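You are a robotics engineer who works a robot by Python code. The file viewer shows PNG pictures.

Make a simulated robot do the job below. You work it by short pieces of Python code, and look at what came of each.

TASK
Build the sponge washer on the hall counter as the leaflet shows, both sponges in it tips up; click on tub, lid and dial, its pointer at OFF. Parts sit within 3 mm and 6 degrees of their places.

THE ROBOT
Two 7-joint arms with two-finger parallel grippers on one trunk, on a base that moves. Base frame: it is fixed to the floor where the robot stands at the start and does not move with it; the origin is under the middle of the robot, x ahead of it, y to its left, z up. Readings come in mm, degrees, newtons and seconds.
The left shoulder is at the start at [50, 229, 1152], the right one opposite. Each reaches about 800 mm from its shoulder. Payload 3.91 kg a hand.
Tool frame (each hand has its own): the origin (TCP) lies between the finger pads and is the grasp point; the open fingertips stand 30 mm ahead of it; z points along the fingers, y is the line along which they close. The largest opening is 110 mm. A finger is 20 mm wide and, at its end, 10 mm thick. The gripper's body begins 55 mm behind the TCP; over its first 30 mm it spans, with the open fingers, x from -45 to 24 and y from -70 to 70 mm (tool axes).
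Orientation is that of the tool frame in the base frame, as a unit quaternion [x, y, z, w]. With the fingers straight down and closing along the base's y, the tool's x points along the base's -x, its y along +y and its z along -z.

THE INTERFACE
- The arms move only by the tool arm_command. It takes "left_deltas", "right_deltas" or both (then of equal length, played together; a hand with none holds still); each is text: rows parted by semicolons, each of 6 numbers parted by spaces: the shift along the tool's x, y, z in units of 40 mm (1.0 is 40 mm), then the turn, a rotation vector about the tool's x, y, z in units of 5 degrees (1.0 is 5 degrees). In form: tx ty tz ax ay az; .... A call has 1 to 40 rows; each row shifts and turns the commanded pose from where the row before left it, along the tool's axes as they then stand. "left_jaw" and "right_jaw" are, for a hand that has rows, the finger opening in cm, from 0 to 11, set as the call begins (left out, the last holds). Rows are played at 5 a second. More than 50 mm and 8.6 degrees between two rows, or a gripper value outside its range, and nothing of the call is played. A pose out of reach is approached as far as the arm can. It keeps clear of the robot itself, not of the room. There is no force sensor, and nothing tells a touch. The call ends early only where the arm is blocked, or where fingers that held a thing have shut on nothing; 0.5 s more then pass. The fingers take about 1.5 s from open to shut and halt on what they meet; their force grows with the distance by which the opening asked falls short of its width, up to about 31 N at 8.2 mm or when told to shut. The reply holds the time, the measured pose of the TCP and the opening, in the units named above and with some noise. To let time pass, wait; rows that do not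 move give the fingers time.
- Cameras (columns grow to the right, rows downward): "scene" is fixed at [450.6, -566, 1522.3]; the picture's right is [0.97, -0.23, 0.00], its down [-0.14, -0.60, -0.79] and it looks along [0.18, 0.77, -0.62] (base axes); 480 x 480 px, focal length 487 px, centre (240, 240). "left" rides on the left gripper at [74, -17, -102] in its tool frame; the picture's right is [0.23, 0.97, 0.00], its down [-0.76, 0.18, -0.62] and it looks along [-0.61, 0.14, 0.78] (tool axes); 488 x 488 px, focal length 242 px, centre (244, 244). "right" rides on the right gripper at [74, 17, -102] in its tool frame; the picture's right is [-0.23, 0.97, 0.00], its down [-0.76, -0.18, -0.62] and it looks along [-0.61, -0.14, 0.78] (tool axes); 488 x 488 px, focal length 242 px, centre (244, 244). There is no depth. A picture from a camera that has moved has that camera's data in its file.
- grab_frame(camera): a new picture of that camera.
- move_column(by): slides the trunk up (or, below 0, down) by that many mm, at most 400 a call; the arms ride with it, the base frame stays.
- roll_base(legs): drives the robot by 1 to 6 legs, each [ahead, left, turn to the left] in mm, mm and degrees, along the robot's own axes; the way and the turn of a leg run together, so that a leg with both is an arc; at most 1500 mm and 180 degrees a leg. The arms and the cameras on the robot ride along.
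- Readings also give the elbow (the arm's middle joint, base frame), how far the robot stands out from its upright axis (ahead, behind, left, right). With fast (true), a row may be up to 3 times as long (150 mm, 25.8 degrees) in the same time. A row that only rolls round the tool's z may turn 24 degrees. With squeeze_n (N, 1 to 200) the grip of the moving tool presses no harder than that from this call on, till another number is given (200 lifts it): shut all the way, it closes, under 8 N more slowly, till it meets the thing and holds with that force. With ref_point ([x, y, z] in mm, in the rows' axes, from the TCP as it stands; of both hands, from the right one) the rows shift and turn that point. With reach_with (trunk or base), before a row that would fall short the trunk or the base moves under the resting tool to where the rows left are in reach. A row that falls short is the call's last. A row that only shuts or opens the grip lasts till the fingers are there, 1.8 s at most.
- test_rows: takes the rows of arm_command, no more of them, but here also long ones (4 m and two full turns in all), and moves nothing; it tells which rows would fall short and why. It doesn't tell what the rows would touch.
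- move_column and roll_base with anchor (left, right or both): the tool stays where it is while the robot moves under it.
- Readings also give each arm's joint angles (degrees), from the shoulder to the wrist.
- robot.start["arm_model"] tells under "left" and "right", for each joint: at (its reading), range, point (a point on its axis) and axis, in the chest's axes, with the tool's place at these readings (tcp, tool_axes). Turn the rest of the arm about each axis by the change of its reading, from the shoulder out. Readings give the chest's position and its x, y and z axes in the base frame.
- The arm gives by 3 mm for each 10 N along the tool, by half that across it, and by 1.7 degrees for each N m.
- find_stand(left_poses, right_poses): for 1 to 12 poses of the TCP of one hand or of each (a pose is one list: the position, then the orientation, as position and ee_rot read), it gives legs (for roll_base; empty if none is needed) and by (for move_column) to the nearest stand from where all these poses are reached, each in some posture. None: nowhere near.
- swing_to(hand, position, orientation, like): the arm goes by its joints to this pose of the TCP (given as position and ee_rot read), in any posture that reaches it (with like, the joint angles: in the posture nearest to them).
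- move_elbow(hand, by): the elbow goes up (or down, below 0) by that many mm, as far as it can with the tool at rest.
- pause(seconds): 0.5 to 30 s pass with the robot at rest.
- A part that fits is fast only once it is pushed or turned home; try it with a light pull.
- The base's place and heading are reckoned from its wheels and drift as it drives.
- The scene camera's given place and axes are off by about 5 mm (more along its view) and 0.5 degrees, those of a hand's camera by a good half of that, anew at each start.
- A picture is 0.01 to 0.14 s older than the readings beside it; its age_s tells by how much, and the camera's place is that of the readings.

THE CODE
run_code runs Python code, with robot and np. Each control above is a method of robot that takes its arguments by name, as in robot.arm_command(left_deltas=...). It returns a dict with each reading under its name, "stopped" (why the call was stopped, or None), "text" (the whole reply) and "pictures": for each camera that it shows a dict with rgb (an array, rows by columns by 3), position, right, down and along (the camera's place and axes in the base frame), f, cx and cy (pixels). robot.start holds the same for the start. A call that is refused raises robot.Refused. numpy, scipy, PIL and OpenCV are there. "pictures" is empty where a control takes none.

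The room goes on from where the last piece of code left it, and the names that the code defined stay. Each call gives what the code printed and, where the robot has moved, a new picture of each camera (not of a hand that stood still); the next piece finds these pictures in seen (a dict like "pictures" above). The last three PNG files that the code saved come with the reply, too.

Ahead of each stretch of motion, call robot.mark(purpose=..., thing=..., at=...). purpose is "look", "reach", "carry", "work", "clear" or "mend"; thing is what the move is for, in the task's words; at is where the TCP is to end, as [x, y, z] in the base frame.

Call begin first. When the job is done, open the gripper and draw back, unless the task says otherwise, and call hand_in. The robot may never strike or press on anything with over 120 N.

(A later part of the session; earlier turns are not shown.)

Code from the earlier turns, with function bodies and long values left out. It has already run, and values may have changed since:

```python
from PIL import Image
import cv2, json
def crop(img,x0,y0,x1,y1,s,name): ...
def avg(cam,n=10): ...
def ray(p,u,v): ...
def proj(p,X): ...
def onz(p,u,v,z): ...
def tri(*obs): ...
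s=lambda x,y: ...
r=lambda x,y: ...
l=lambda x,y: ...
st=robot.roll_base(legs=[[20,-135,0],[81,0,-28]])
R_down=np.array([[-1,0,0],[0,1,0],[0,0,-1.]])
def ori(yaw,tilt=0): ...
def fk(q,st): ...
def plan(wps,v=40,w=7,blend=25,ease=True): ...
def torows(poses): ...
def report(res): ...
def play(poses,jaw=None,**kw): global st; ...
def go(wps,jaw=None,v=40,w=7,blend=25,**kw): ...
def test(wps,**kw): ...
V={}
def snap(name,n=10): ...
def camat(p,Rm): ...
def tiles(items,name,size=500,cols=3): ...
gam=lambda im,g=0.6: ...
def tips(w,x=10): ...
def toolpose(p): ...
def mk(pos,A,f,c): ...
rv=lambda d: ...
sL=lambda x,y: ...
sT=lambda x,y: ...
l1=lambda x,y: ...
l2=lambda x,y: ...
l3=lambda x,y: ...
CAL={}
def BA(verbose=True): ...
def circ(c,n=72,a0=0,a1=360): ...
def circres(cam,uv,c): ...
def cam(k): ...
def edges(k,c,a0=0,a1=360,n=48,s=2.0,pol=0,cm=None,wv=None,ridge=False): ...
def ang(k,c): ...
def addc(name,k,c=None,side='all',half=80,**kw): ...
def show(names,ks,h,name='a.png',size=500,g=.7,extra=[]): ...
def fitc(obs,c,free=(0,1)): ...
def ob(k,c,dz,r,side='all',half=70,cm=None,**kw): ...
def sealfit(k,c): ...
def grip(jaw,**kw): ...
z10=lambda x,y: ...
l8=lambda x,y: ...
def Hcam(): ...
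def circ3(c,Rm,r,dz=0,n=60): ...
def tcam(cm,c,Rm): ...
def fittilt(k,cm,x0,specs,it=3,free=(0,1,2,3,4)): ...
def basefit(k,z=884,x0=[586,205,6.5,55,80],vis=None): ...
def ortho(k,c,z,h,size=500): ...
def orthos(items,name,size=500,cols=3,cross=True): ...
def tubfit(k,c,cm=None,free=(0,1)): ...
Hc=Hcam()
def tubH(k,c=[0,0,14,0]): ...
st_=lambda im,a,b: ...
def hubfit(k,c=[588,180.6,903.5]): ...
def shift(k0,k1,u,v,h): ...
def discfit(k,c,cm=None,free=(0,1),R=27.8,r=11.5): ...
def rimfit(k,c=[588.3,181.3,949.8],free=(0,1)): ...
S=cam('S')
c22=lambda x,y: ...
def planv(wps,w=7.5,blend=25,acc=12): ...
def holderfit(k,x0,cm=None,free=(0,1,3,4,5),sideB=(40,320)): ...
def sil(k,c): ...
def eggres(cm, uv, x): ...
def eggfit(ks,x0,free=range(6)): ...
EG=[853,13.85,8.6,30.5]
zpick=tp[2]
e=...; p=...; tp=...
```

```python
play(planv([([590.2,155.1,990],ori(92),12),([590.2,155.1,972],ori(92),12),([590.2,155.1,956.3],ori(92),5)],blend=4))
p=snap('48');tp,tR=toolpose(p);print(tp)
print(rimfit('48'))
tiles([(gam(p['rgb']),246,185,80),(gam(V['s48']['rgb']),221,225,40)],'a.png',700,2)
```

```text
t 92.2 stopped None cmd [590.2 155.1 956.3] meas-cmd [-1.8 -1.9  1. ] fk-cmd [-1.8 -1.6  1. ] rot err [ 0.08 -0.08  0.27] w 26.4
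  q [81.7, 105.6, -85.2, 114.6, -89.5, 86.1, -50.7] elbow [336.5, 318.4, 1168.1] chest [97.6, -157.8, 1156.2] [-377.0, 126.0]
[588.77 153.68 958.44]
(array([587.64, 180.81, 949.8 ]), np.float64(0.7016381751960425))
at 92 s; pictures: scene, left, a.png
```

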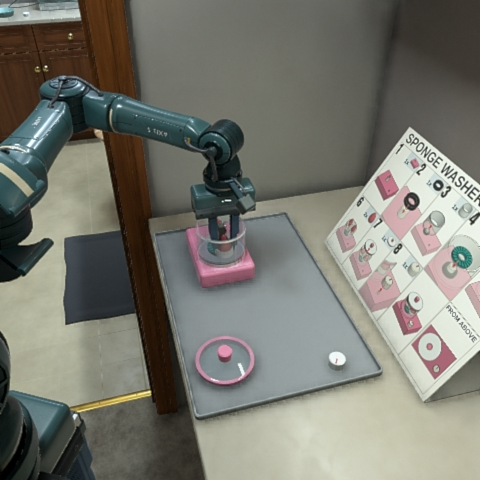

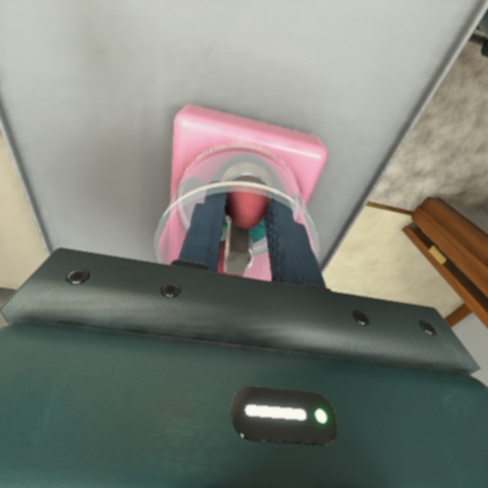

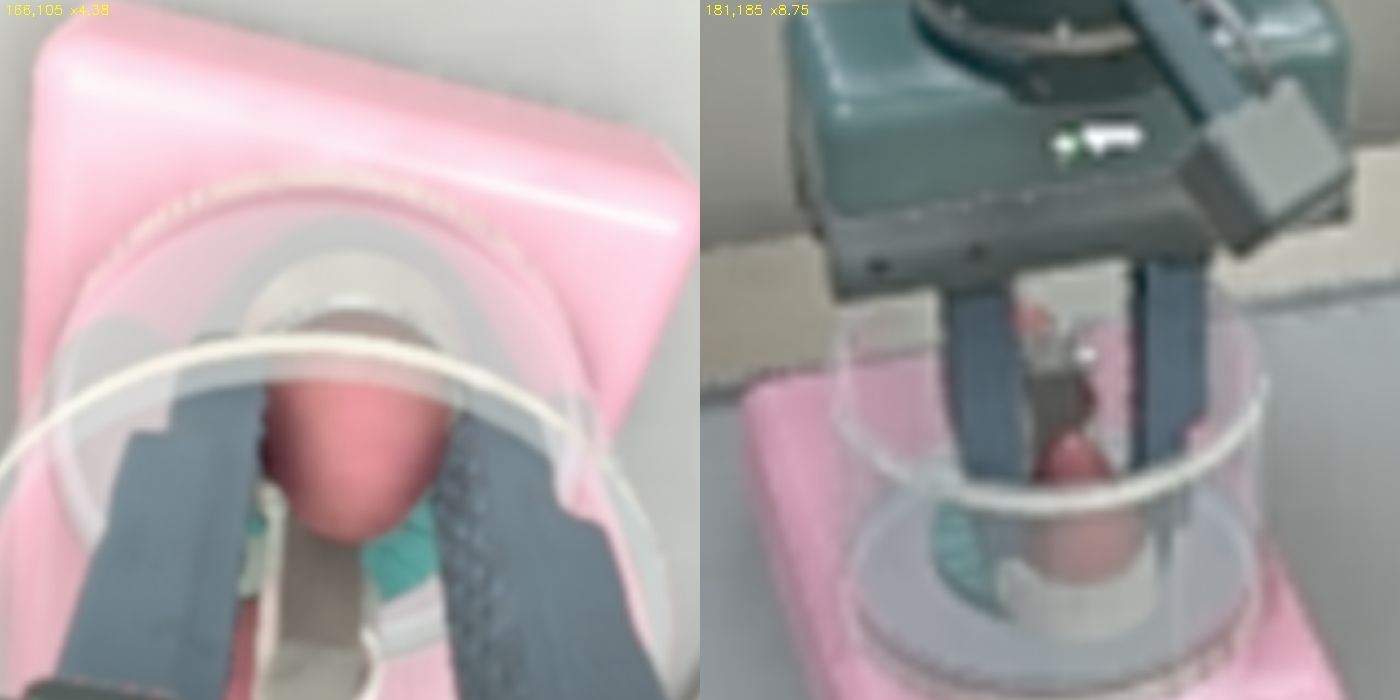

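```python
robot.mark(purpose='clear',thing='second sponge',at=[589,154,1005])
play([(np.array([590.2,155.5,955.3]),ori(92))]*2,32)
p=snap('49')
robot.mark(purpose='reach',thing='lid',at=[543.6,-61.8,895])
ps=planv([([590.2,156,985],ori(92),14),([590,154,1010],ori(92),30),([547,-50,990],ori(92),38),([545,-61.5,932],ori(92),28)],blend=25)
print(robot.test_rows(left_deltas=torows(ps))['text']);play(ps)
p=snap('50');tp,tR=toolpose(p);print(tp)
def lidfit(k,c,cm=None,free=(0,1),side='all'):
    c=np.array(c,float)
    for i in range(3):c,e=fitc([ob(k,c,0,43.15,side,pol=1,wv=[1,-.5,0],cm=cm,n=72,s=2.5)],c,free)
    return c,e
lid=lidfit('50',[543.6,-61.8,856.7]);print(lid,lidfit('s50',[543.6,-61.8,856.7]))
tiles([(gam(p['rgb']),246,175,80,[proj(cam('50'),circ([*lid[0],43.15])),proj(cam('50'),circ([*lid[0][:2],878.4,12],24))]),(gam(V['s50']['rgb']),221,232,35)],'a.png',700,2)
```

```text
t 92.7 stopped None cmd [590.2 155.5 955.3] meas-cmd [-1.4  0.1  1.1] fk-cmd [-1.84 -0.43  0.74] rot err [ 0.08 -0.08  0.11] w 32.5
  q [81.5, 105.7, -85.3, 114.4, -89.5, 85.9, -50.9] elbow [338.6, 321.2, 1168.6] chest [97.6, -157.8, 1156.2] [-377.0, 126.0]
every row is in reach
t 95.8 stopped None cmd [545.  -61.5 932. ] meas-cmd [-1.9  0.2  3.1] fk-cmd [-1.56 -1.38  2.26] rot err [ 0.09 -0.24  0.27] w 32.5
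  q [77.5, 74.2, -83.2, 127.4, -96.0, 88.0, -6.6] elbow [478.5, 232.0, 1138.6] chest [98.0, -158.6, 1157.4] [-377.0, 126.0]
[543.74 -61.69 934.83]
(array([543.31, -61.33, 856.7 ]), np.float64(0.5287906127765417)) (array([543.28, -61.96, 856.7 ]), np.float64(0.27072412378041516))
at 96 s; pictures: scene, left, a.png
```

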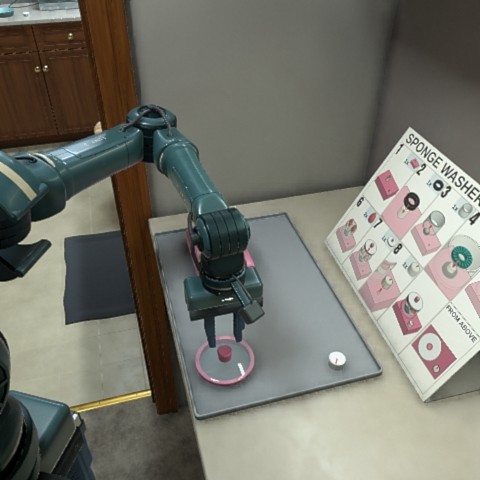

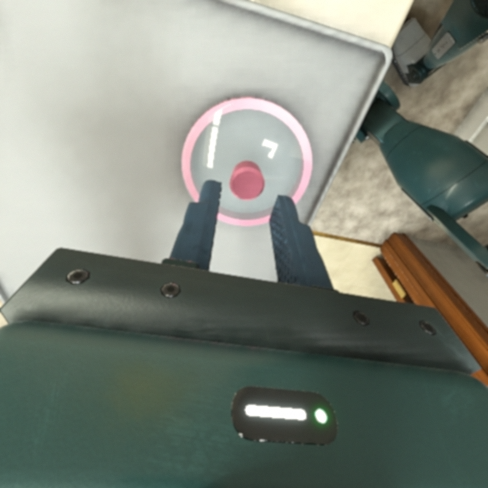

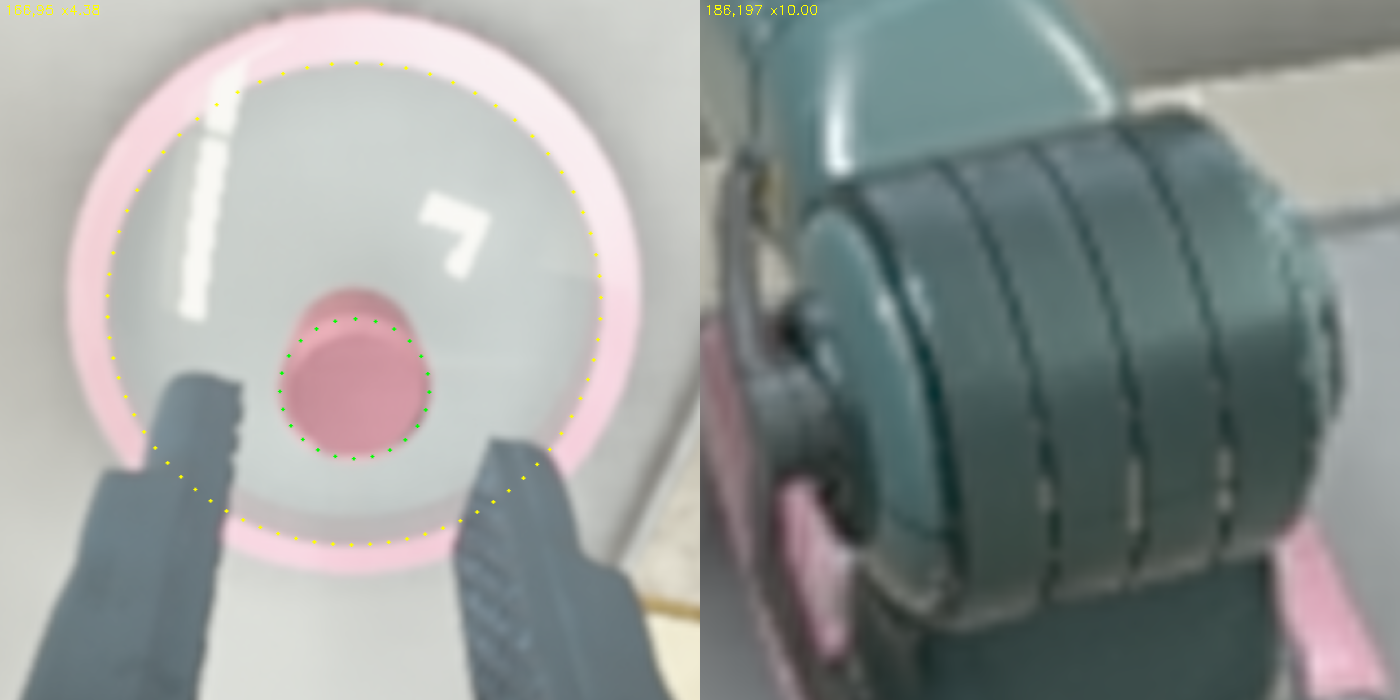

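```python
go([([544.7,-61.2,893],ori(92))],v=13,jaw=40)
p=snap('51');tp,tR=toolpose(p);print(tp)
li=lidfit('51',[0,0,856.7-tp[2]],Hc,(0,1,2),(-100,100));print(li)
if np.hypot(*li[0][:2])<2.2 and li[1]<.8:
    grip(0,squeeze_n=200)
    p=snap('52');tp,tR=toolpose(p);print(tp);zlid=tp[2]
    li=lidfit('52',li[0],Hc,(0,1,2),(-100,100));print(li)
```

```text
t 97.2 stopped None cmd [544.7 -61.2 893. ] meas-cmd [-0.8 -0.9  1.9] fk-cmd [-0.75 -2.72  0.42] rot err [ 0.08 -0.08  0.11] w 40.8
  q [72.4, 73.0, -85.9, 125.7, -101.8, 82.8, -6.4] elbow [481.6, 226.0, 1123.9] chest [98.0, -158.5, 1157.4] [-377.0, 126.0]
[544.23 -62.93 894.25]
(array([  1.45,   0.73, -36.25]), np.float64(0.19689981237818585))
t 98.0 stopped None cmd [544.7 -61.2 893. ] meas-cmd [-0.5 -0.8  1.8] fk-cmd [-0.55 -2.67  0.29] rot err [0.   0.   0.11] w 23.1
  q [72.4, 73.0, -85.9, 125.6, -101.7, 82.8, -6.5] elbow [481.6, 226.0, 1123.9] chest [98.0, -158.6, 1157.4] [-377.0, 126.0]
[544.45 -62.87 894.17]
(array([  1.34,  -0.1 , -36.21]), np.float64(0.23397546703544844))
at 98 s; pictures: scene, left
```

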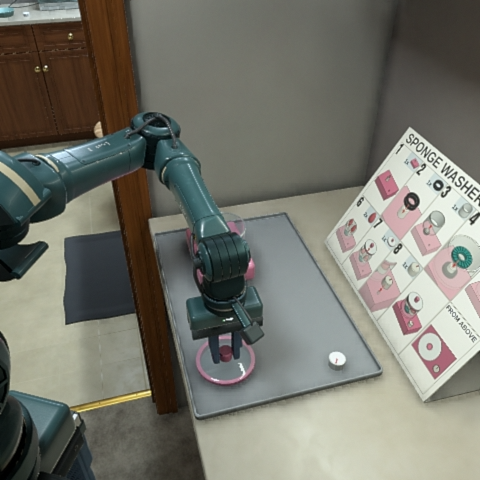

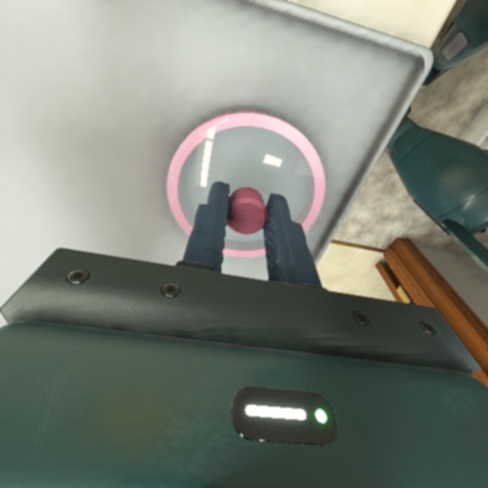

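```python
robot.mark(purpose='carry',thing='lid',at=[588,179.7,991])
play(planv([([546,-55,940],ori(92),30),([562,40,1040],ori(92),38),([588,175,1044],ori(92),36),([589.3,180,1018],ori(92),20)],blend=40))
p=snap('53');tp,tR=toolpose(p);print(tp)
print('lid in hand',shift('52','53',247,210,12),rimfit('53'))
lc=tp+tR@R_down@li[0];print(lc)
def eggcurves(k,c):
    return np.concatenate([proj(cam(k),circ([c[0],c[1],c[2]+dz,13.85*np.sqrt(1-(dz/30.5)**2)],20)) for dz in (7,20,28,30.4)])
E=[[587.3,206.4,916.5],[589.1,155.1,916.5]]
tiles([(gam(p['rgb'],1.3),246,175,90,[proj(cam('53'),circ([587.9,181.1,949.8,48.9],36))]),(gam(V['s53']['rgb']),221,228,35,[eggcurves('s53',c) for c in E])],'a.png',750,2)
```

```text
t 101.0 stopped None cmd [ 589.3  180.  1018. ] meas-cmd [-0.8  0.7  0.5] fk-cmd [-1.74  0.3   1.45] rot err [ 0.08 -0.08  0.11] w 23.1
  q [88.0, 107.4, -78.7, 111.2, -86.2, 98.6, -55.6] elbow [325.0, 321.3, 1161.4] chest [96.8, -157.8, 1157.1] [-377.0, 126.0]
[ 588.89  180.62 1019.36]
lid in hand [-1.74 -0.  ] (array([588.42, 181.36, 949.8 ]), np.float64(1.1899639154172843))
[588.99 182.05 983.16]
at 101 s; pictures: scene, left, a.png
```

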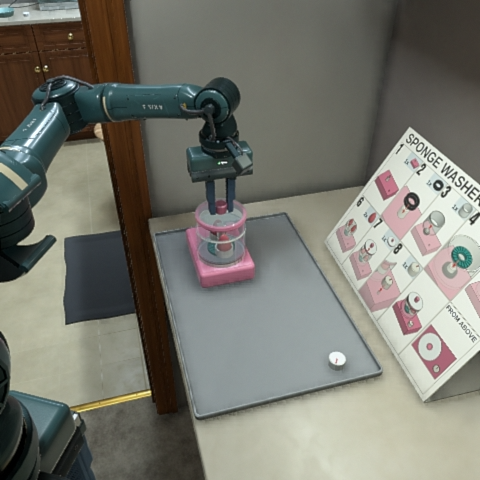

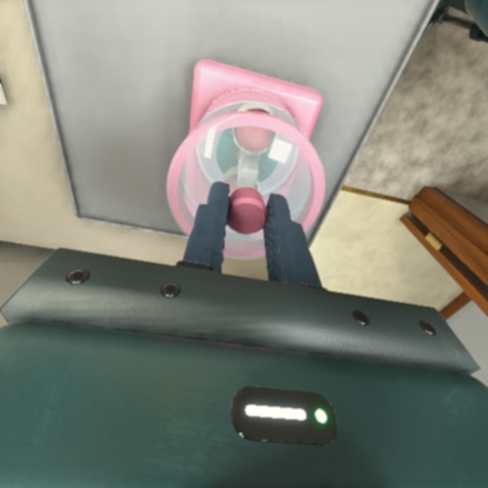

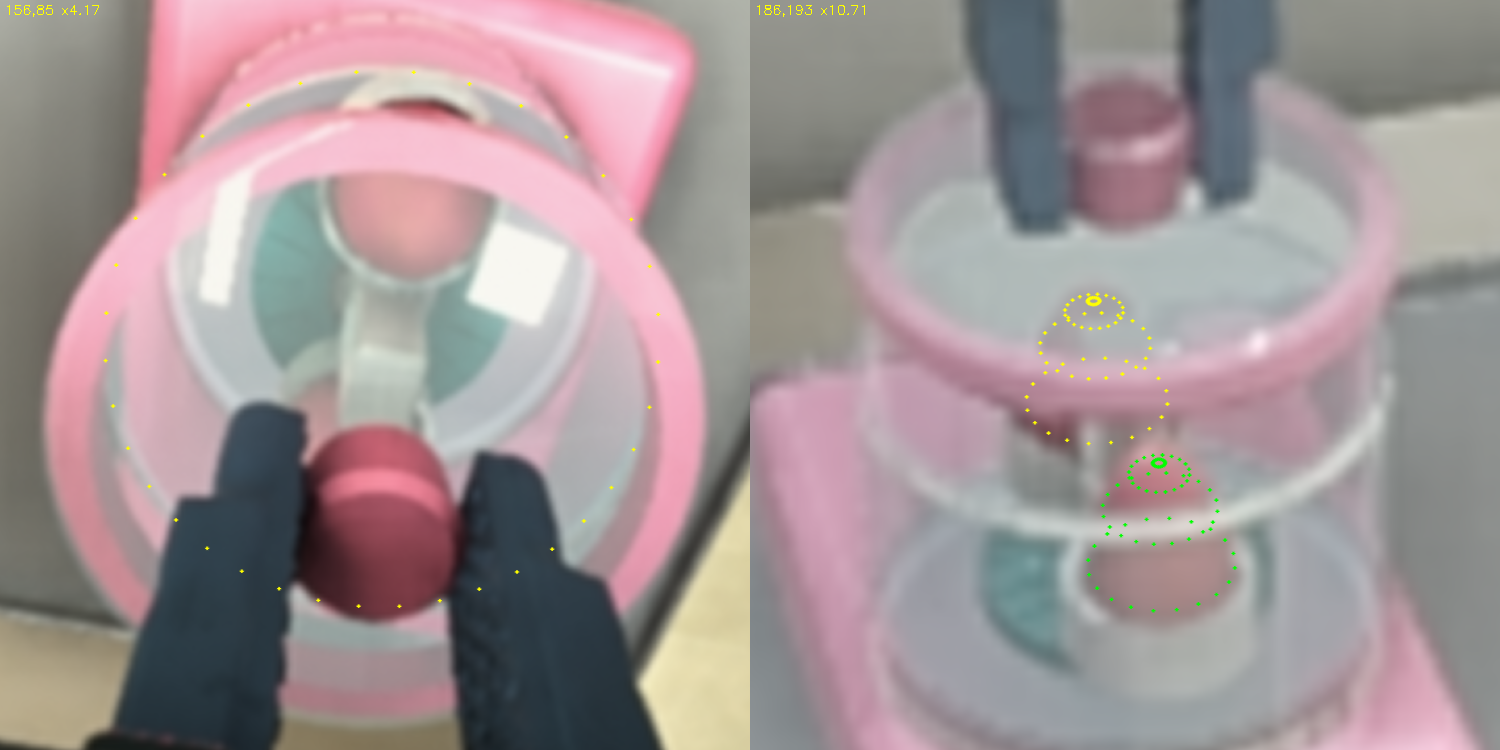

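```python
go([([588.9,179.4,1000],ori(92))],v=7)
p=snap('54');tp,tR=toolpose(p);print(tp)
lc=tp+tR@R_down@li[0];print(lc)
def basenear(k):
    # near end of the base: corner positions, compared between views of like pose
    return basefit(k,x0=[587.4,201.2,2.25,55.3,80.35])[0]
for k in ['33','34','53','54']:
    b=basenear(k);print(k,b,(np.r_[b[:2],0]+rv([0,0,b[2]])@[0,-b[4]+60,0])[:2])
sp=[dict(dz=0,r=50,side=(30,130),pol=-1,s=2,wv=[1,-1,0]),dict(dz=0,r=50,side=(-130,-30),pol=-1,s=2,wv=[1,-1,0]),dict(dz=0,r=43.15,side=(-110,110),pol=1,s=2,wv=[1,-1,0]),dict(dz=0,r=43.15,side=(168,192),pol=1,s=2,wv=[1,-1,0],n=16)]
for k in ['52','54']:print(fittilt(k,Hc,[*li[0],0,0],sp)[:2])
tiles([(gam(p['rgb'],1.3),246,175,90,[proj(cam('54'),circ([587.9,181.1,949.8,48.9],36))]),(gam(V['s54']['rgb']),221,228,35,[proj(S,circ([587.9,181.1,949.8,48.9],36)),proj(S,circ([*lc,50],36))])],'a.png',750,2)
```

```text
t 102.3 stopped None cmd [ 588.9  179.4 1000. ] meas-cmd [-0.7 -0.1  1.3] fk-cmd [-1.99 -0.71  2.26] rot err [0.16 0.   0.11] w 23.1
  q [86.6, 107.9, -80.9, 112.0, -87.0, 95.0, -55.3] elbow [323.1, 321.2, 1166.7] chest [96.7, -157.8, 1157.1] [-377.0, 126.0]
[ 587.77  178.89 1001.87]
[587.86 180.32 965.67]
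33 [587.55 201.52   2.07  55.48  80.51] [588.29 181.02]
34 [587.04 201.11   2.29  55.43  80.33] [587.85 180.79]
53 [587.61 199.85   2.05  55.5   78.68] [588.28 181.17]
54 [587.18 201.71   2.1   55.61  80.53] [587.93 181.19]
(array([  1.65,  -0.01, -37.38,   0.12,  -0.34]), np.float64(0.3023245351385775))
(array([  1.68,  -0.03, -37.6 ,   0.32,  -1.17]), np.float64(0.412719936319103))
at 102 s; pictures: scene, left, a.png
```

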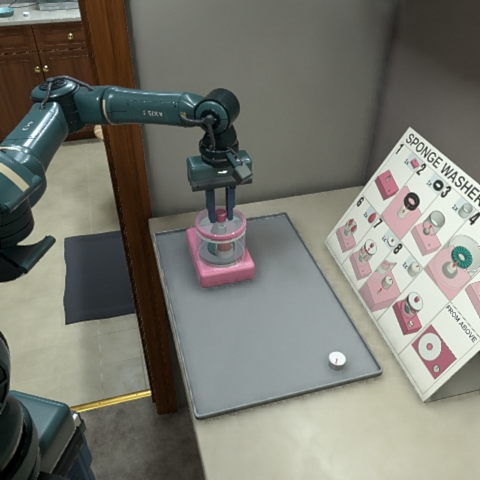

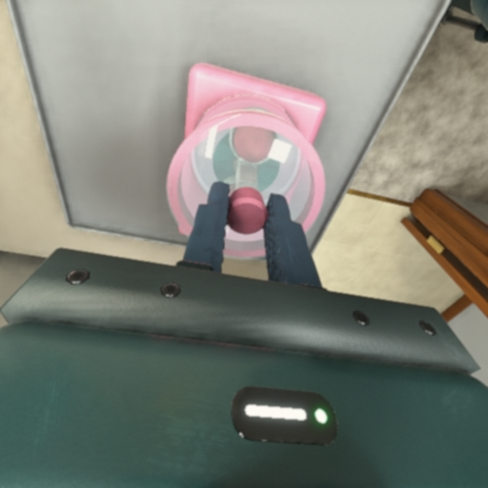

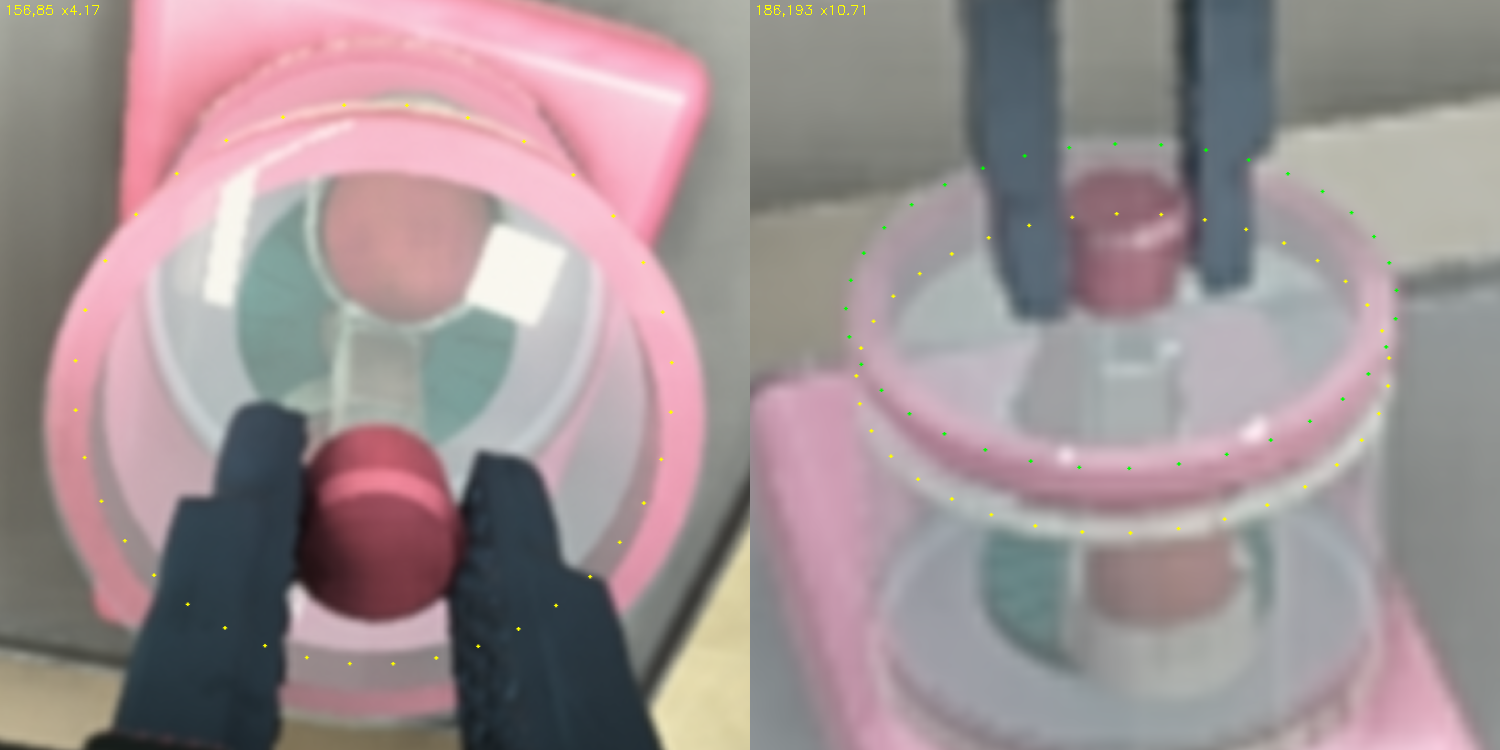

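```python
robot.mark(purpose='work',thing='lid',at=[588,179.7,991])
go([([588.9,179.8,998.5],ori(92)),([588.9,179.8,987],ori(92))],v=4,blend=.7)
p=snap('55');tp,tR=toolpose(p);print(tp)
x,e,_=fittilt('55',Hc,[*li[0],0,0],sp);print(x,e,tp+tR@R_down@x[:3])
b=basenear('55');print(b,(np.r_[b[:2],0]+rv([0,0,b[2]])@[0,-b[4]+60,0])[:2])
tiles([(gam(p['rgb'],1.3),246,175,90),(gam(V['s55']['rgb']),221,228,35)],'a.png',750,2)
```

```text
t 103.7 stopped None cmd [588.9 179.8 987. ] meas-cmd [-1.1 -1.2  8.5] fk-cmd [-2.4  -0.93  7.79] rot err [ 0.25 -0.4   0.11] w 23.1
  q [85.8, 108.2, -81.8, 112.2, -87.5, 93.3, -55.5] elbow [325.3, 322.8, 1167.4] chest [96.2, -158.7, 1156.4] [-377.0, 126.0]
[587.31 178.91 995.63]
[  1.66   0.12 -37.51   0.8   -1.06] 0.5084565135925111 [587.35 180.73 958.13]
[586.99 201.46   2.19  55.46  80.85] [587.78 180.63]
at 104 s; pictures: scene, left, a.png
```

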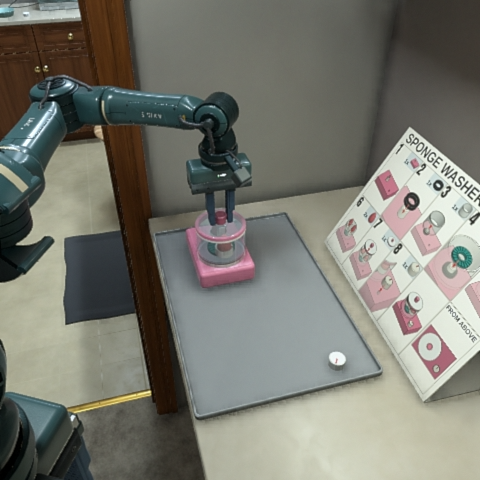

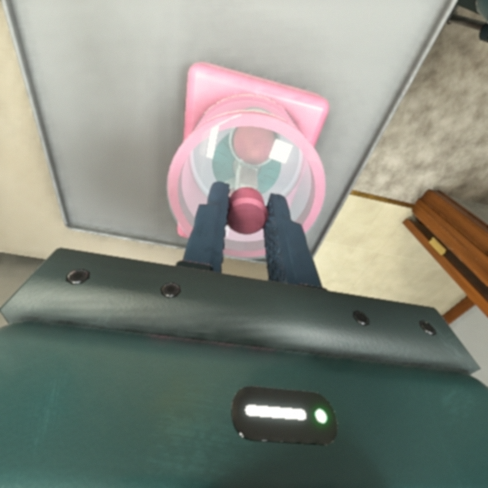

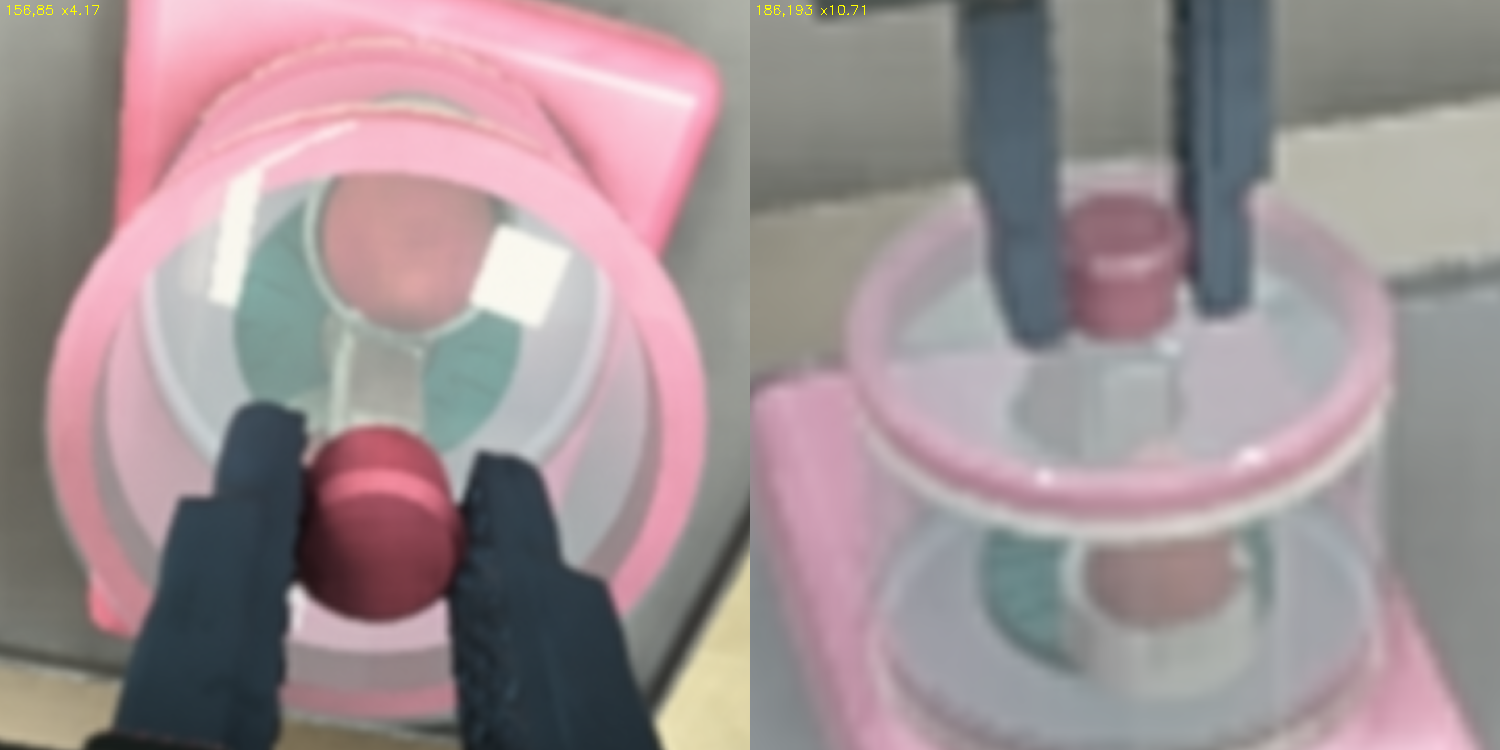

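```python
def unroll(k,c,R,z0,z1,half=60,sc=20):
    cm=cam(k);a=np.radians(ang(k,c)+np.linspace(-half,half,700));z=np.arange(z1,z0,-1/sc);A,Z=np.meshgrid(a,z)
    uv=proj(cm,np.stack([c[0]+R*np.cos(A),c[1]+R*np.sin(A),Z],-1))-.5
    im=np.clip(cv2.remap(V[k]['rgb'].astype(np.float32),uv[...,0].astype(np.float32),uv[...,1].astype(np.float32),cv2.INTER_CUBIC),0,255).astype(np.uint8)
    im[::5*sc,::6]=(0,0,255);cv2.putText(im,'%s top %.1f'%(k,z1),(4,16),0,.5,(0,0,0),1);return im
L=[543.57,-61.79]
def lidc(k):
    tp,tR=toolpose(V[k]);return tp+tR@R_down@np.array([1.6,0,-37.5])
ims=[unroll(k,L,50,841.7,861.7) for k in ['4','6','S']]+[unroll('s'+k,lidc(k),50,lidc(k)[2]-15,lidc(k)[2]+5) for k in ['53','54','55']]
ims=[i[:400] for i in ims]
Image.fromarray(np.hstack([np.vstack(ims[:3]),np.vstack(ims[3:])])).save('a.png')
# post top height
pt=lambda k,x,y:(cam(k),166+x/4.375,95+y/4.375)
print(tri(pt('41',402,258),pt('42',418,402),(S,186+347/10,195+297/10)))
```

```text
(array([587.79, 181.33, 956.01]), array([0.41, 0.5 , 0.1 ]))
at 104 s; pictures: a.png
```

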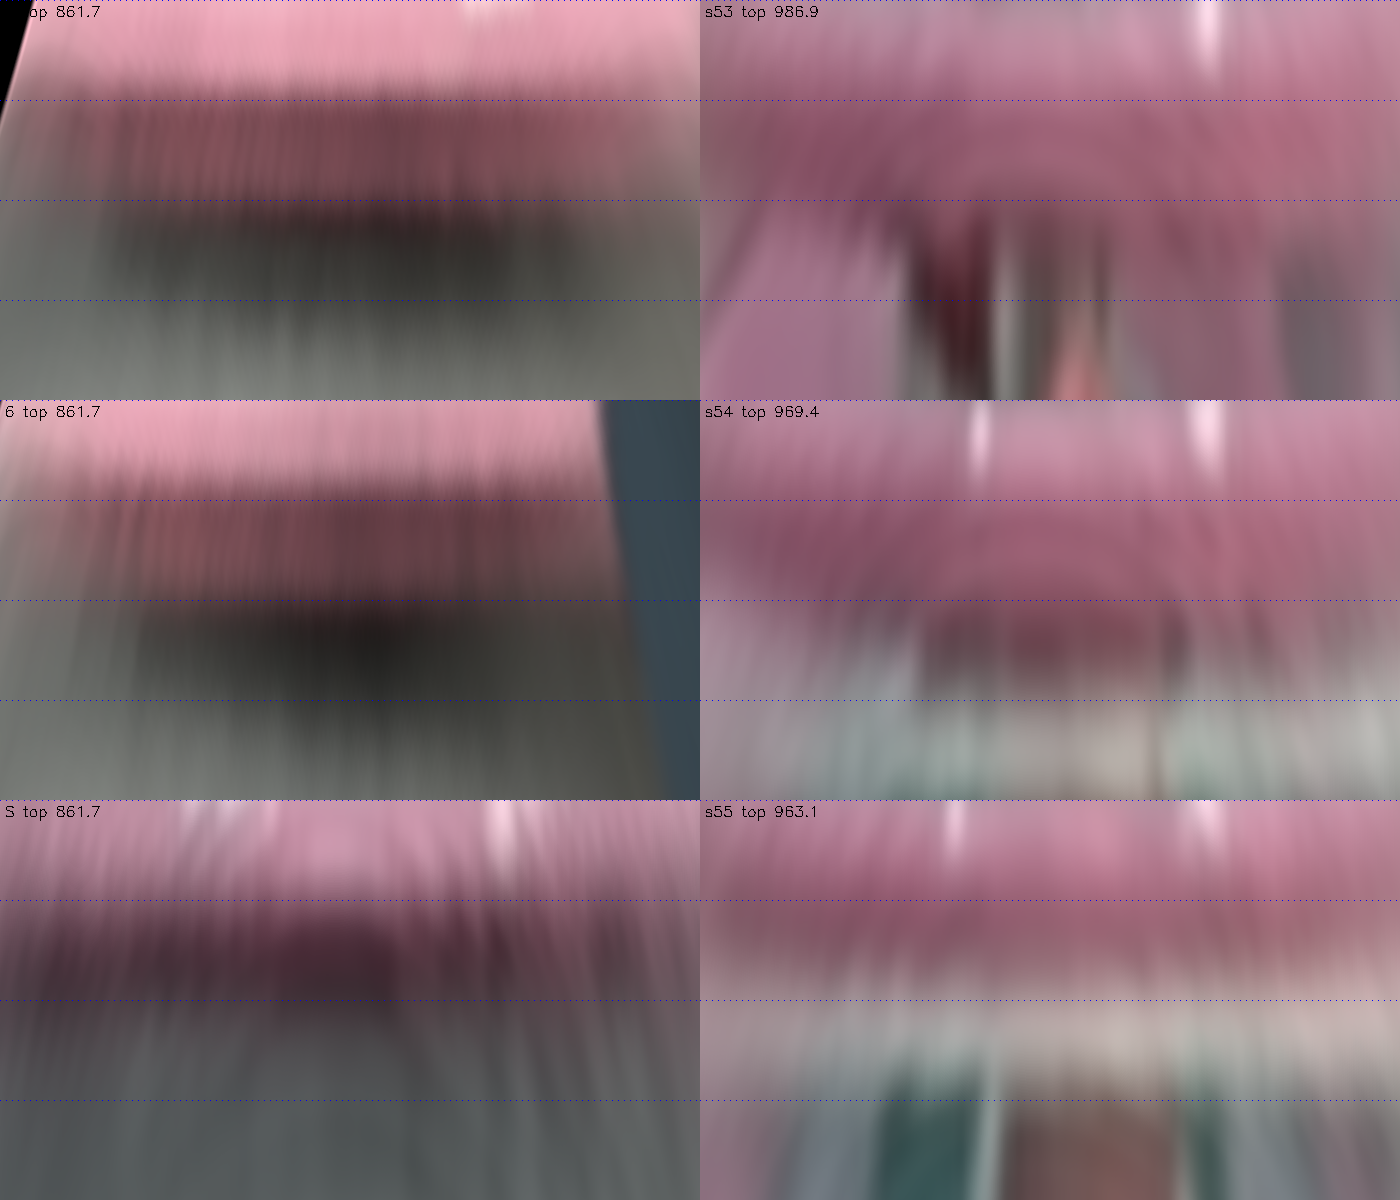

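```python
go([([589.1,179.9,981],ori(92))],v=3)
p=snap('56');tp,tR=toolpose(p);print(tp)
x,e,_=fittilt('56',Hc,[*li[0],0,0],sp);print(x,e,tp+tR@R_down@x[:3])
print('base corners',shift('55','56',195,70,10),shift('55','56',322,102,10),'cup',shift('55','56',251,160,10),'lid',shift('55','56',172,185,7),shift('55','56',320,185,7))
print('scene',shift('s55','s56',221,240,8))
```

```text
t 104.7 stopped None cmd [589.1 179.9 981. ] meas-cmd [-0.7 -1.  12.4] fk-cmd [-1.75 -1.42 13.36] rot err [ 0.17 -0.65  0.11] w 23.2
  q [85.6, 108.2, -81.9, 112.2, -87.7, 92.7, -55.5] elbow [323.2, 323.0, 1162.3] chest [95.6, -159.0, 1156.6] [-377.0, 126.0]
[587.94 179.07 994.41]
[  1.84   0.24 -36.37   0.95  -0.72] 0.46948819625324073 [588.07 181.06 958.05]
base corners [0.42 0.3 ] [1.03 0.5 ] cup [0.2  0.86] lid [-0.17  0.51] [0.52 0.5 ]
scene [0.03 0.01]
at 105 s; pictures: scene
```

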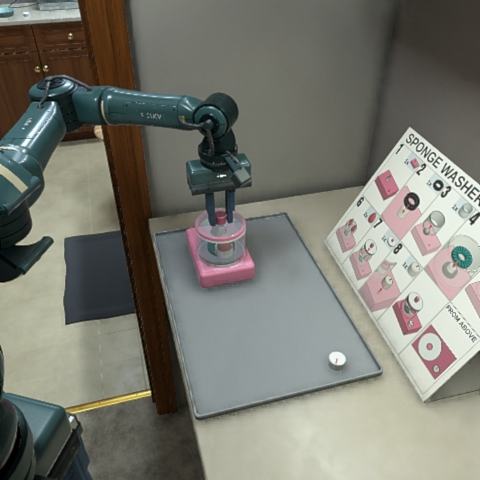

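```python
go([([589.1,179.9,996.3],ori(92))],v=6)
p=snap('57');tp,tR=toolpose(p);print(tp)
x,e,_=fittilt('57',Hc,[*li[0],0,0],sp);print(x,e,tp+tR@R_down@x[:3])
print('base corners',shift('56','57',195,70,10),shift('56','57',322,102,10),'cup',shift('56','57',251,160,10),'lid',shift('56','57',172,185,7),shift('56','57',320,185,7),'tray',shift('56','57',66,224,10))
print('scene lid',shift('s56','s57',221,240,8),'base',shift('s56','s57',208,283,7),shift('s56','s57',250,275,7))
tiles([(gam(p['rgb'],1.3),246,175,90),(gam(V['s57']['rgb']),221,228,35)],'a.png',750,2)
```

```text
t 105.8 stopped None cmd [589.1 179.9 996.3] meas-cmd [-0.4  0.  -1.6] fk-cmd [-0.23 -1.03 -2.34] rot err [ 0.09 -0.24  0.11] w 23.5
  q [85.4, 108.2, -81.2, 112.3, -87.3, 93.4, -55.4] elbow [324.7, 319.7, 1164.7] chest [99.0, -157.8, 1155.4] [-377.0, 126.0]
[588.79 179.32 994.89]
[  1.86   0.17 -36.33   0.97  -0.75] 0.49853704580999947 [588.69 181.26 958.57]
base corners [-0.29  0.01] [-0.51  0.03] cup [-0.2  -0.18] lid [-0.11  0.08] [0.07 0.18] tray [-0.82  1.02]
scene lid [ 0.13 -0.22] base [ 0.25 -0.17] [-0.02 -0.11]
at 106 s; pictures: scene, a.png
```

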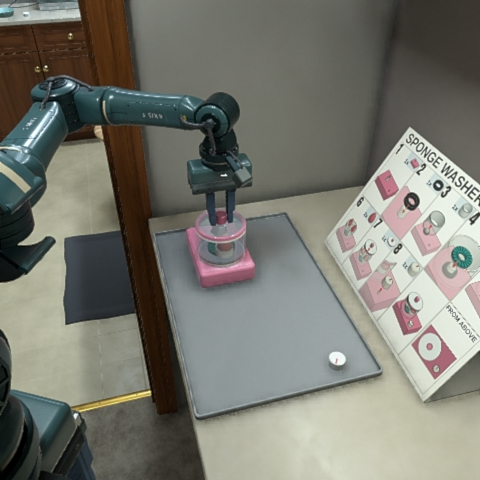

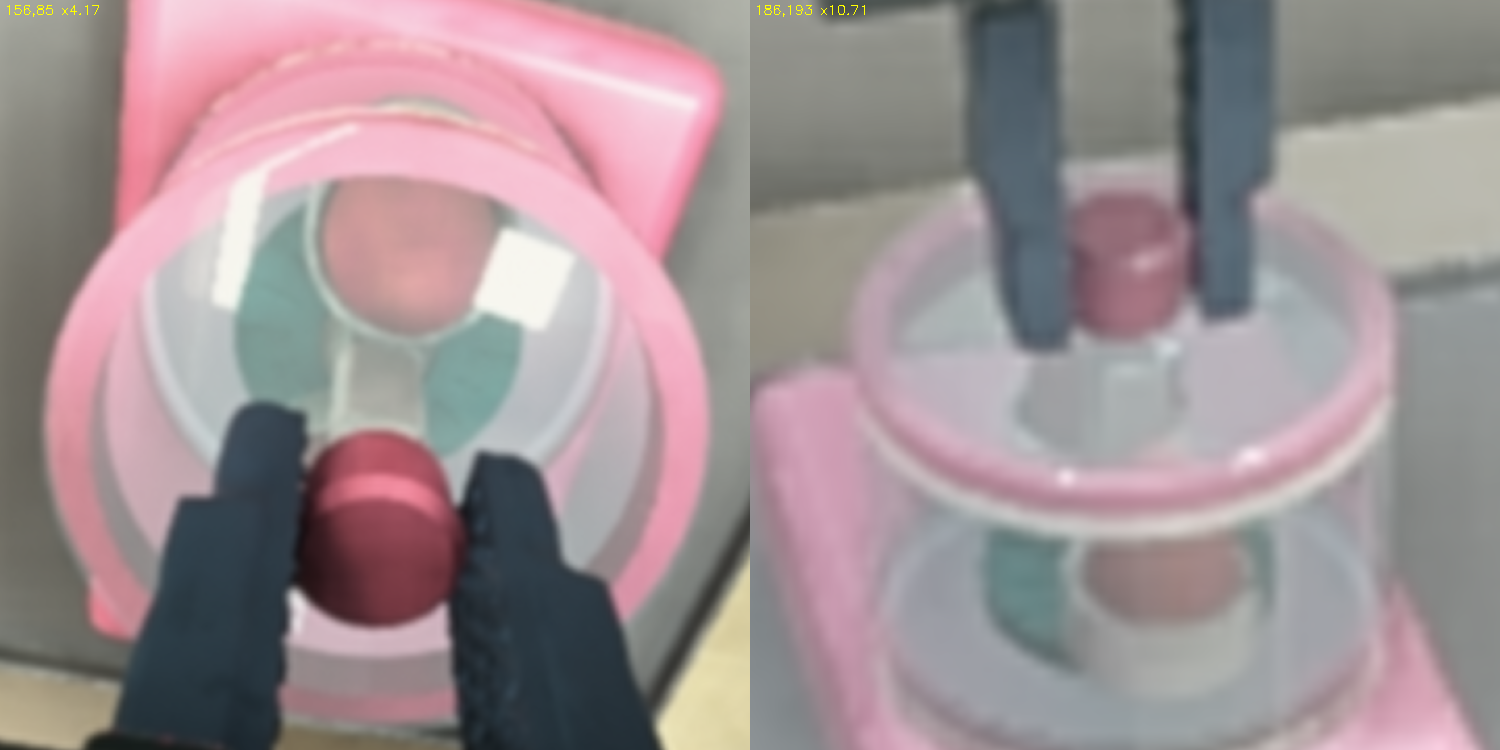

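```python
go([([589.1,179.9,999.5],ori(92))],v=4)
p=snap('58');tp,tR=toolpose(p);print(tp)
x,e,_=fittilt('58',Hc,[*li[0],0,0],sp);print(x,e,tp+tR@R_down@x[:3])
print('base corners',shift('57','58',195,70,10),shift('57','58',322,102,10),'cup',shift('57','58',251,160,10),'lid',shift('57','58',172,185,7),shift('57','58',320,185,7),'tray',shift('57','58',66,224,10))
print('scene lid',shift('s56','s58',221,240,8),'base',shift('s56','s58',208,283,7),shift('s56','s58',250,275,7))
tiles([(gam(p['rgb'],1.3),246,175,90),(gam(V['s58']['rgb']),221,245,50)],'a.png',750,2)
```

```text
t 106.9 stopped None cmd [589.1 179.9 999.5] meas-cmd [-1.4 -0.5 -1.8] fk-cmd [-1.31 -1.38 -2.81] rot err [-0.24 -0.09  0.11] w 23.5
  q [85.5, 108.2, -80.8, 112.2, -86.7, 94.0, -55.4] elbow [324.7, 319.7, 1164.7] chest [99.1, -157.6, 1155.7] [-377.0, 126.0]
[588.23 179.13 997.68]
[  1.79   0.18 -36.38   0.85  -1.11] 0.5297482556867189 [587.98 180.79 961.3 ]
base corners [-0.03 -0.08] [ 0.14 -0.23] cup [-0.05 -0.01] lid [-0.03 -0.07] [-0.01 -0.23] tray [-0.08 -0.19]
scene lid [-0.58 -1.38] base [-0.86 -0.57] [ 0.19 -0.62]
at 107 s; pictures: scene, left, a.png
```

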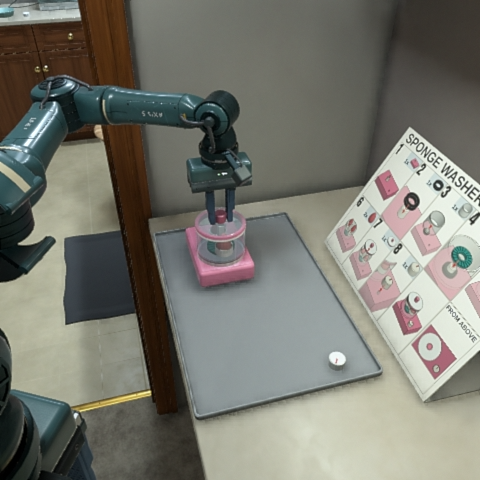

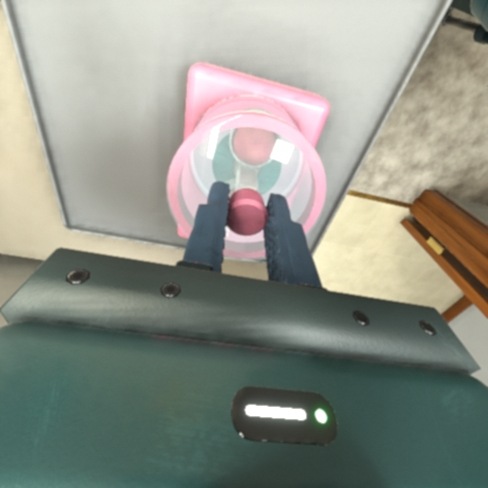

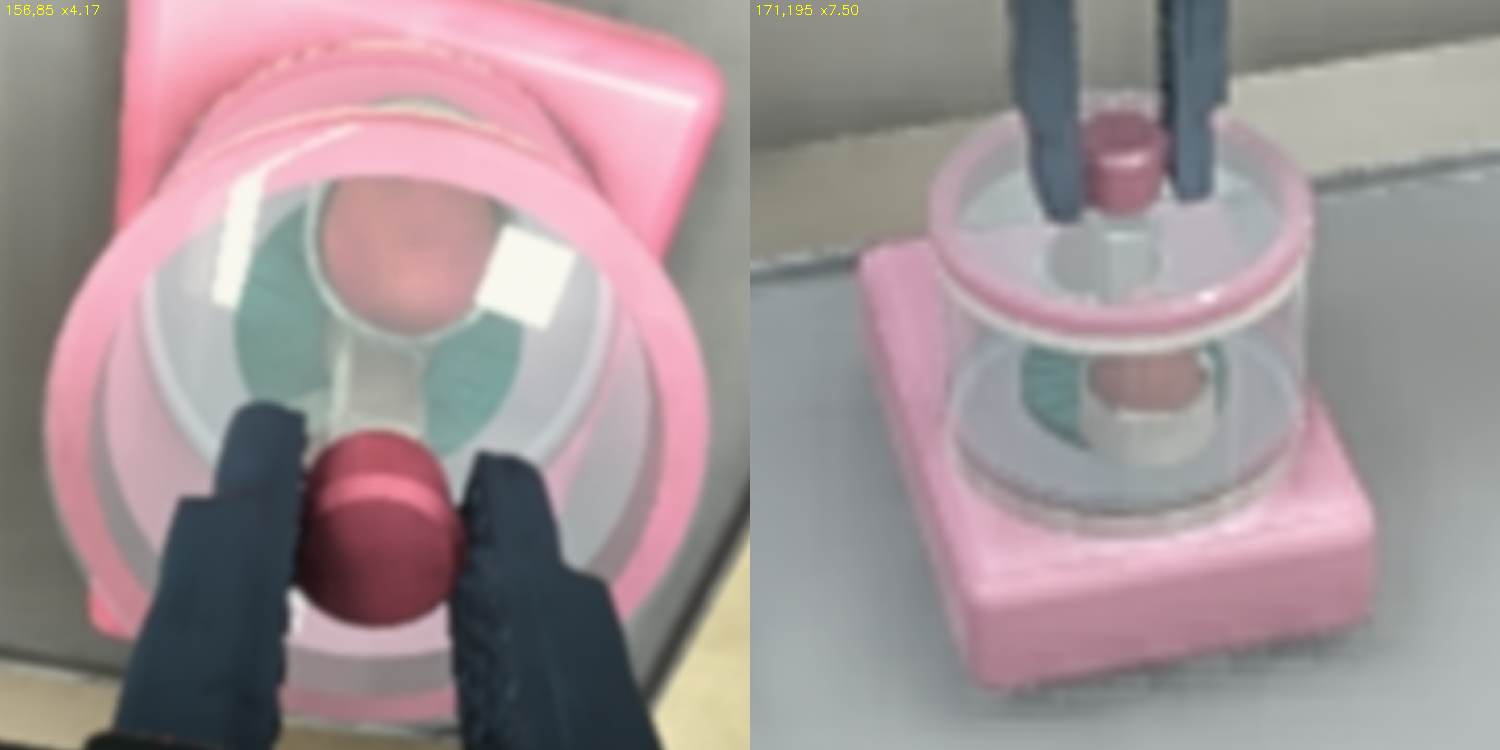

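```python
go([([589.1,179.9,993.5],ori(92))],v=4)
robot.mark(purpose='clear',thing='lid',at=[588,180,1030])
grip(38)
p=snap('59');print(basenear('59'))
def pointer(k,c,z,cm=None):
    if cm is not None:CAL['cams']['tmp']=cm;V['tmp']=V[k];k='tmp'
    im=ortho(k,c,z,15,300).astype(float);g=(np.arange(300)+.5)/10-15;X,Y=np.meshgrid(g,-g)
    w=(im[...,0]-(im[...,1]+im[...,2])/2)*(np.hypot(X,Y)<13.2);w=np.clip(w-.35*w.max(),0,None)
    m=np.array([(w*X).sum(),(w*Y).sum()])/w.sum();D=np.stack([X-m[0],Y-m[1]],-1);C=np.einsum('ij,ijk,ijl->kl',w,D,D);ev=np.linalg.eigh(C)[1][:,1];ev*=np.sign(ev@m)
    return np.degrees(np.arctan2(m[1],m[0]))%360,np.degrees(np.arctan2(ev[1],ev[0]))%360,np.hypot(*m)
for k in ['3','5','6','7']:print(k,pointer(k,[727.28,-106.38],860))
print(robot.test_rows(left_deltas=torows(planv([([589,180,1035],ori(92),28),([720,-95,1000],ori(172),38),([728.5,-106,922],ori(178),28)],blend=25)))['text'])
```

```text
t 107.7 stopped None cmd [589.1 179.9 993.5] meas-cmd [-0.6  0.4  2. ] fk-cmd [-1.94 -1.34  0.89] rot err [-0.16 -0.33  0.11] w 23.5
  q [85.2, 108.2, -81.2, 112.1, -87.0, 93.1, -55.7] elbow [322.1, 324.0, 1169.6] chest [96.9, -157.9, 1156.1] [-377.0, 126.0]
t 108.3 stopped None cmd [589.1 179.9 993.5] meas-cmd [-0.9  0.   0.4] fk-cmd [-2.32  0.12  0.34] rot err [-0.08  0.08 -0.06] w 38.1
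  q [85.1, 108.2, -81.2, 111.9, -86.9, 93.3, -55.9] elbow [326.4, 321.9, 1167.4] chest [97.1, -157.6, 1156.0] [-377.0, 126.0]
[587.58 200.72   2.02  55.4   80.84]
3 (np.float64(240.07449355463515), np.float64(234.06122420988999), np.float64(6.132334160597285))
5 (np.float64(238.3531525597251), np.float64(235.432296257078), np.float64(5.742137414776626))
6 (np.float64(240.8822509257913), np.float64(236.09321789741023), np.float64(5.906700033392198))
7 (np.float64(240.19874466029438), np.float64(235.41273916959304), np.float64(6.0737828454818334))
every row is in reach
at 108 s; pictures: scene, left
```

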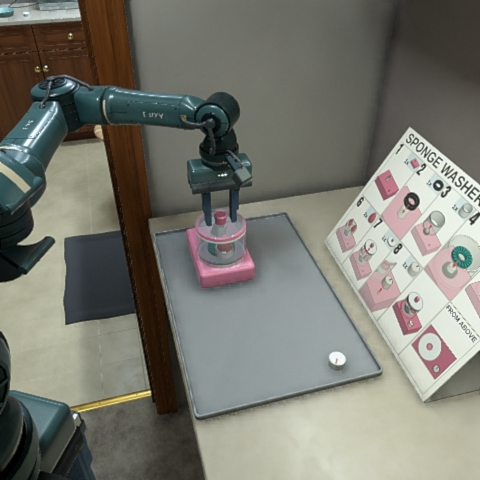

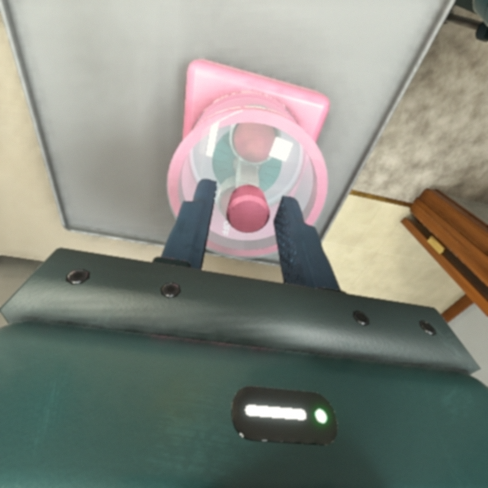

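```python
robot.mark(purpose='reach',thing='dial',at=[727.3,-106.4,880])
play(planv([([589,180,1035],ori(92),28),([720,-95,985],ori(154),38),([728.8,-106,915],ori(159),28)],blend=25))
p=snap('60');tp,tR=toolpose(p);print(tp)
def dialfit(k,c,cm=None,free=(0,1),side='all'):
    c=np.array(c,float)
    for i in range(3):c,e=fitc([ob(k,c,0,14.05,side,pol=-1,cm=cm,n=72,s=3 if i==0 else 2)],c,free)
    return c,e
dl=dialfit('60',[727.3,-106.4,860]);print(dl,dialfit('60',dl[0],free=(0,1,2)),dialfit('s60',dl[0]),pointer('60',dl[0],860))
orthos([('60',dl[0],860,25),('60',dl[0],853,50)],'a.png',700,2)
```

```text
t 111.8 stopped None cmd [ 728.8 -106.   915. ] meas-cmd [-2.5 -3.3 -0.2] fk-cmd [-3.08 -2.94 -0.26] rot err [ 0.04  0.23 -0.09] w 38.1
  q [79.4, 51.3, -83.0, 78.6, -96.0, 87.6, 34.0] elbow [540.5, 126.9, 1119.0] chest [97.0, -157.7, 1156.5] [-377.0, 126.0]
[ 726.46 -108.82  915.52]
(array([ 726.53, -106.4 ,  860.  ]), np.float64(0.2079364682004778)) (array([ 726.17, -106.35,  859.18]), np.float64(0.1806094013602196)) (array([ 727.33, -106.2 ,  860.  ]), np.float64(0.6480338118627805)) (np.float64(228.90065138111757), np.float64(235.35475316800958), np.float64(7.530604994191268))
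at 112 s; pictures: scene, left, a.png
```

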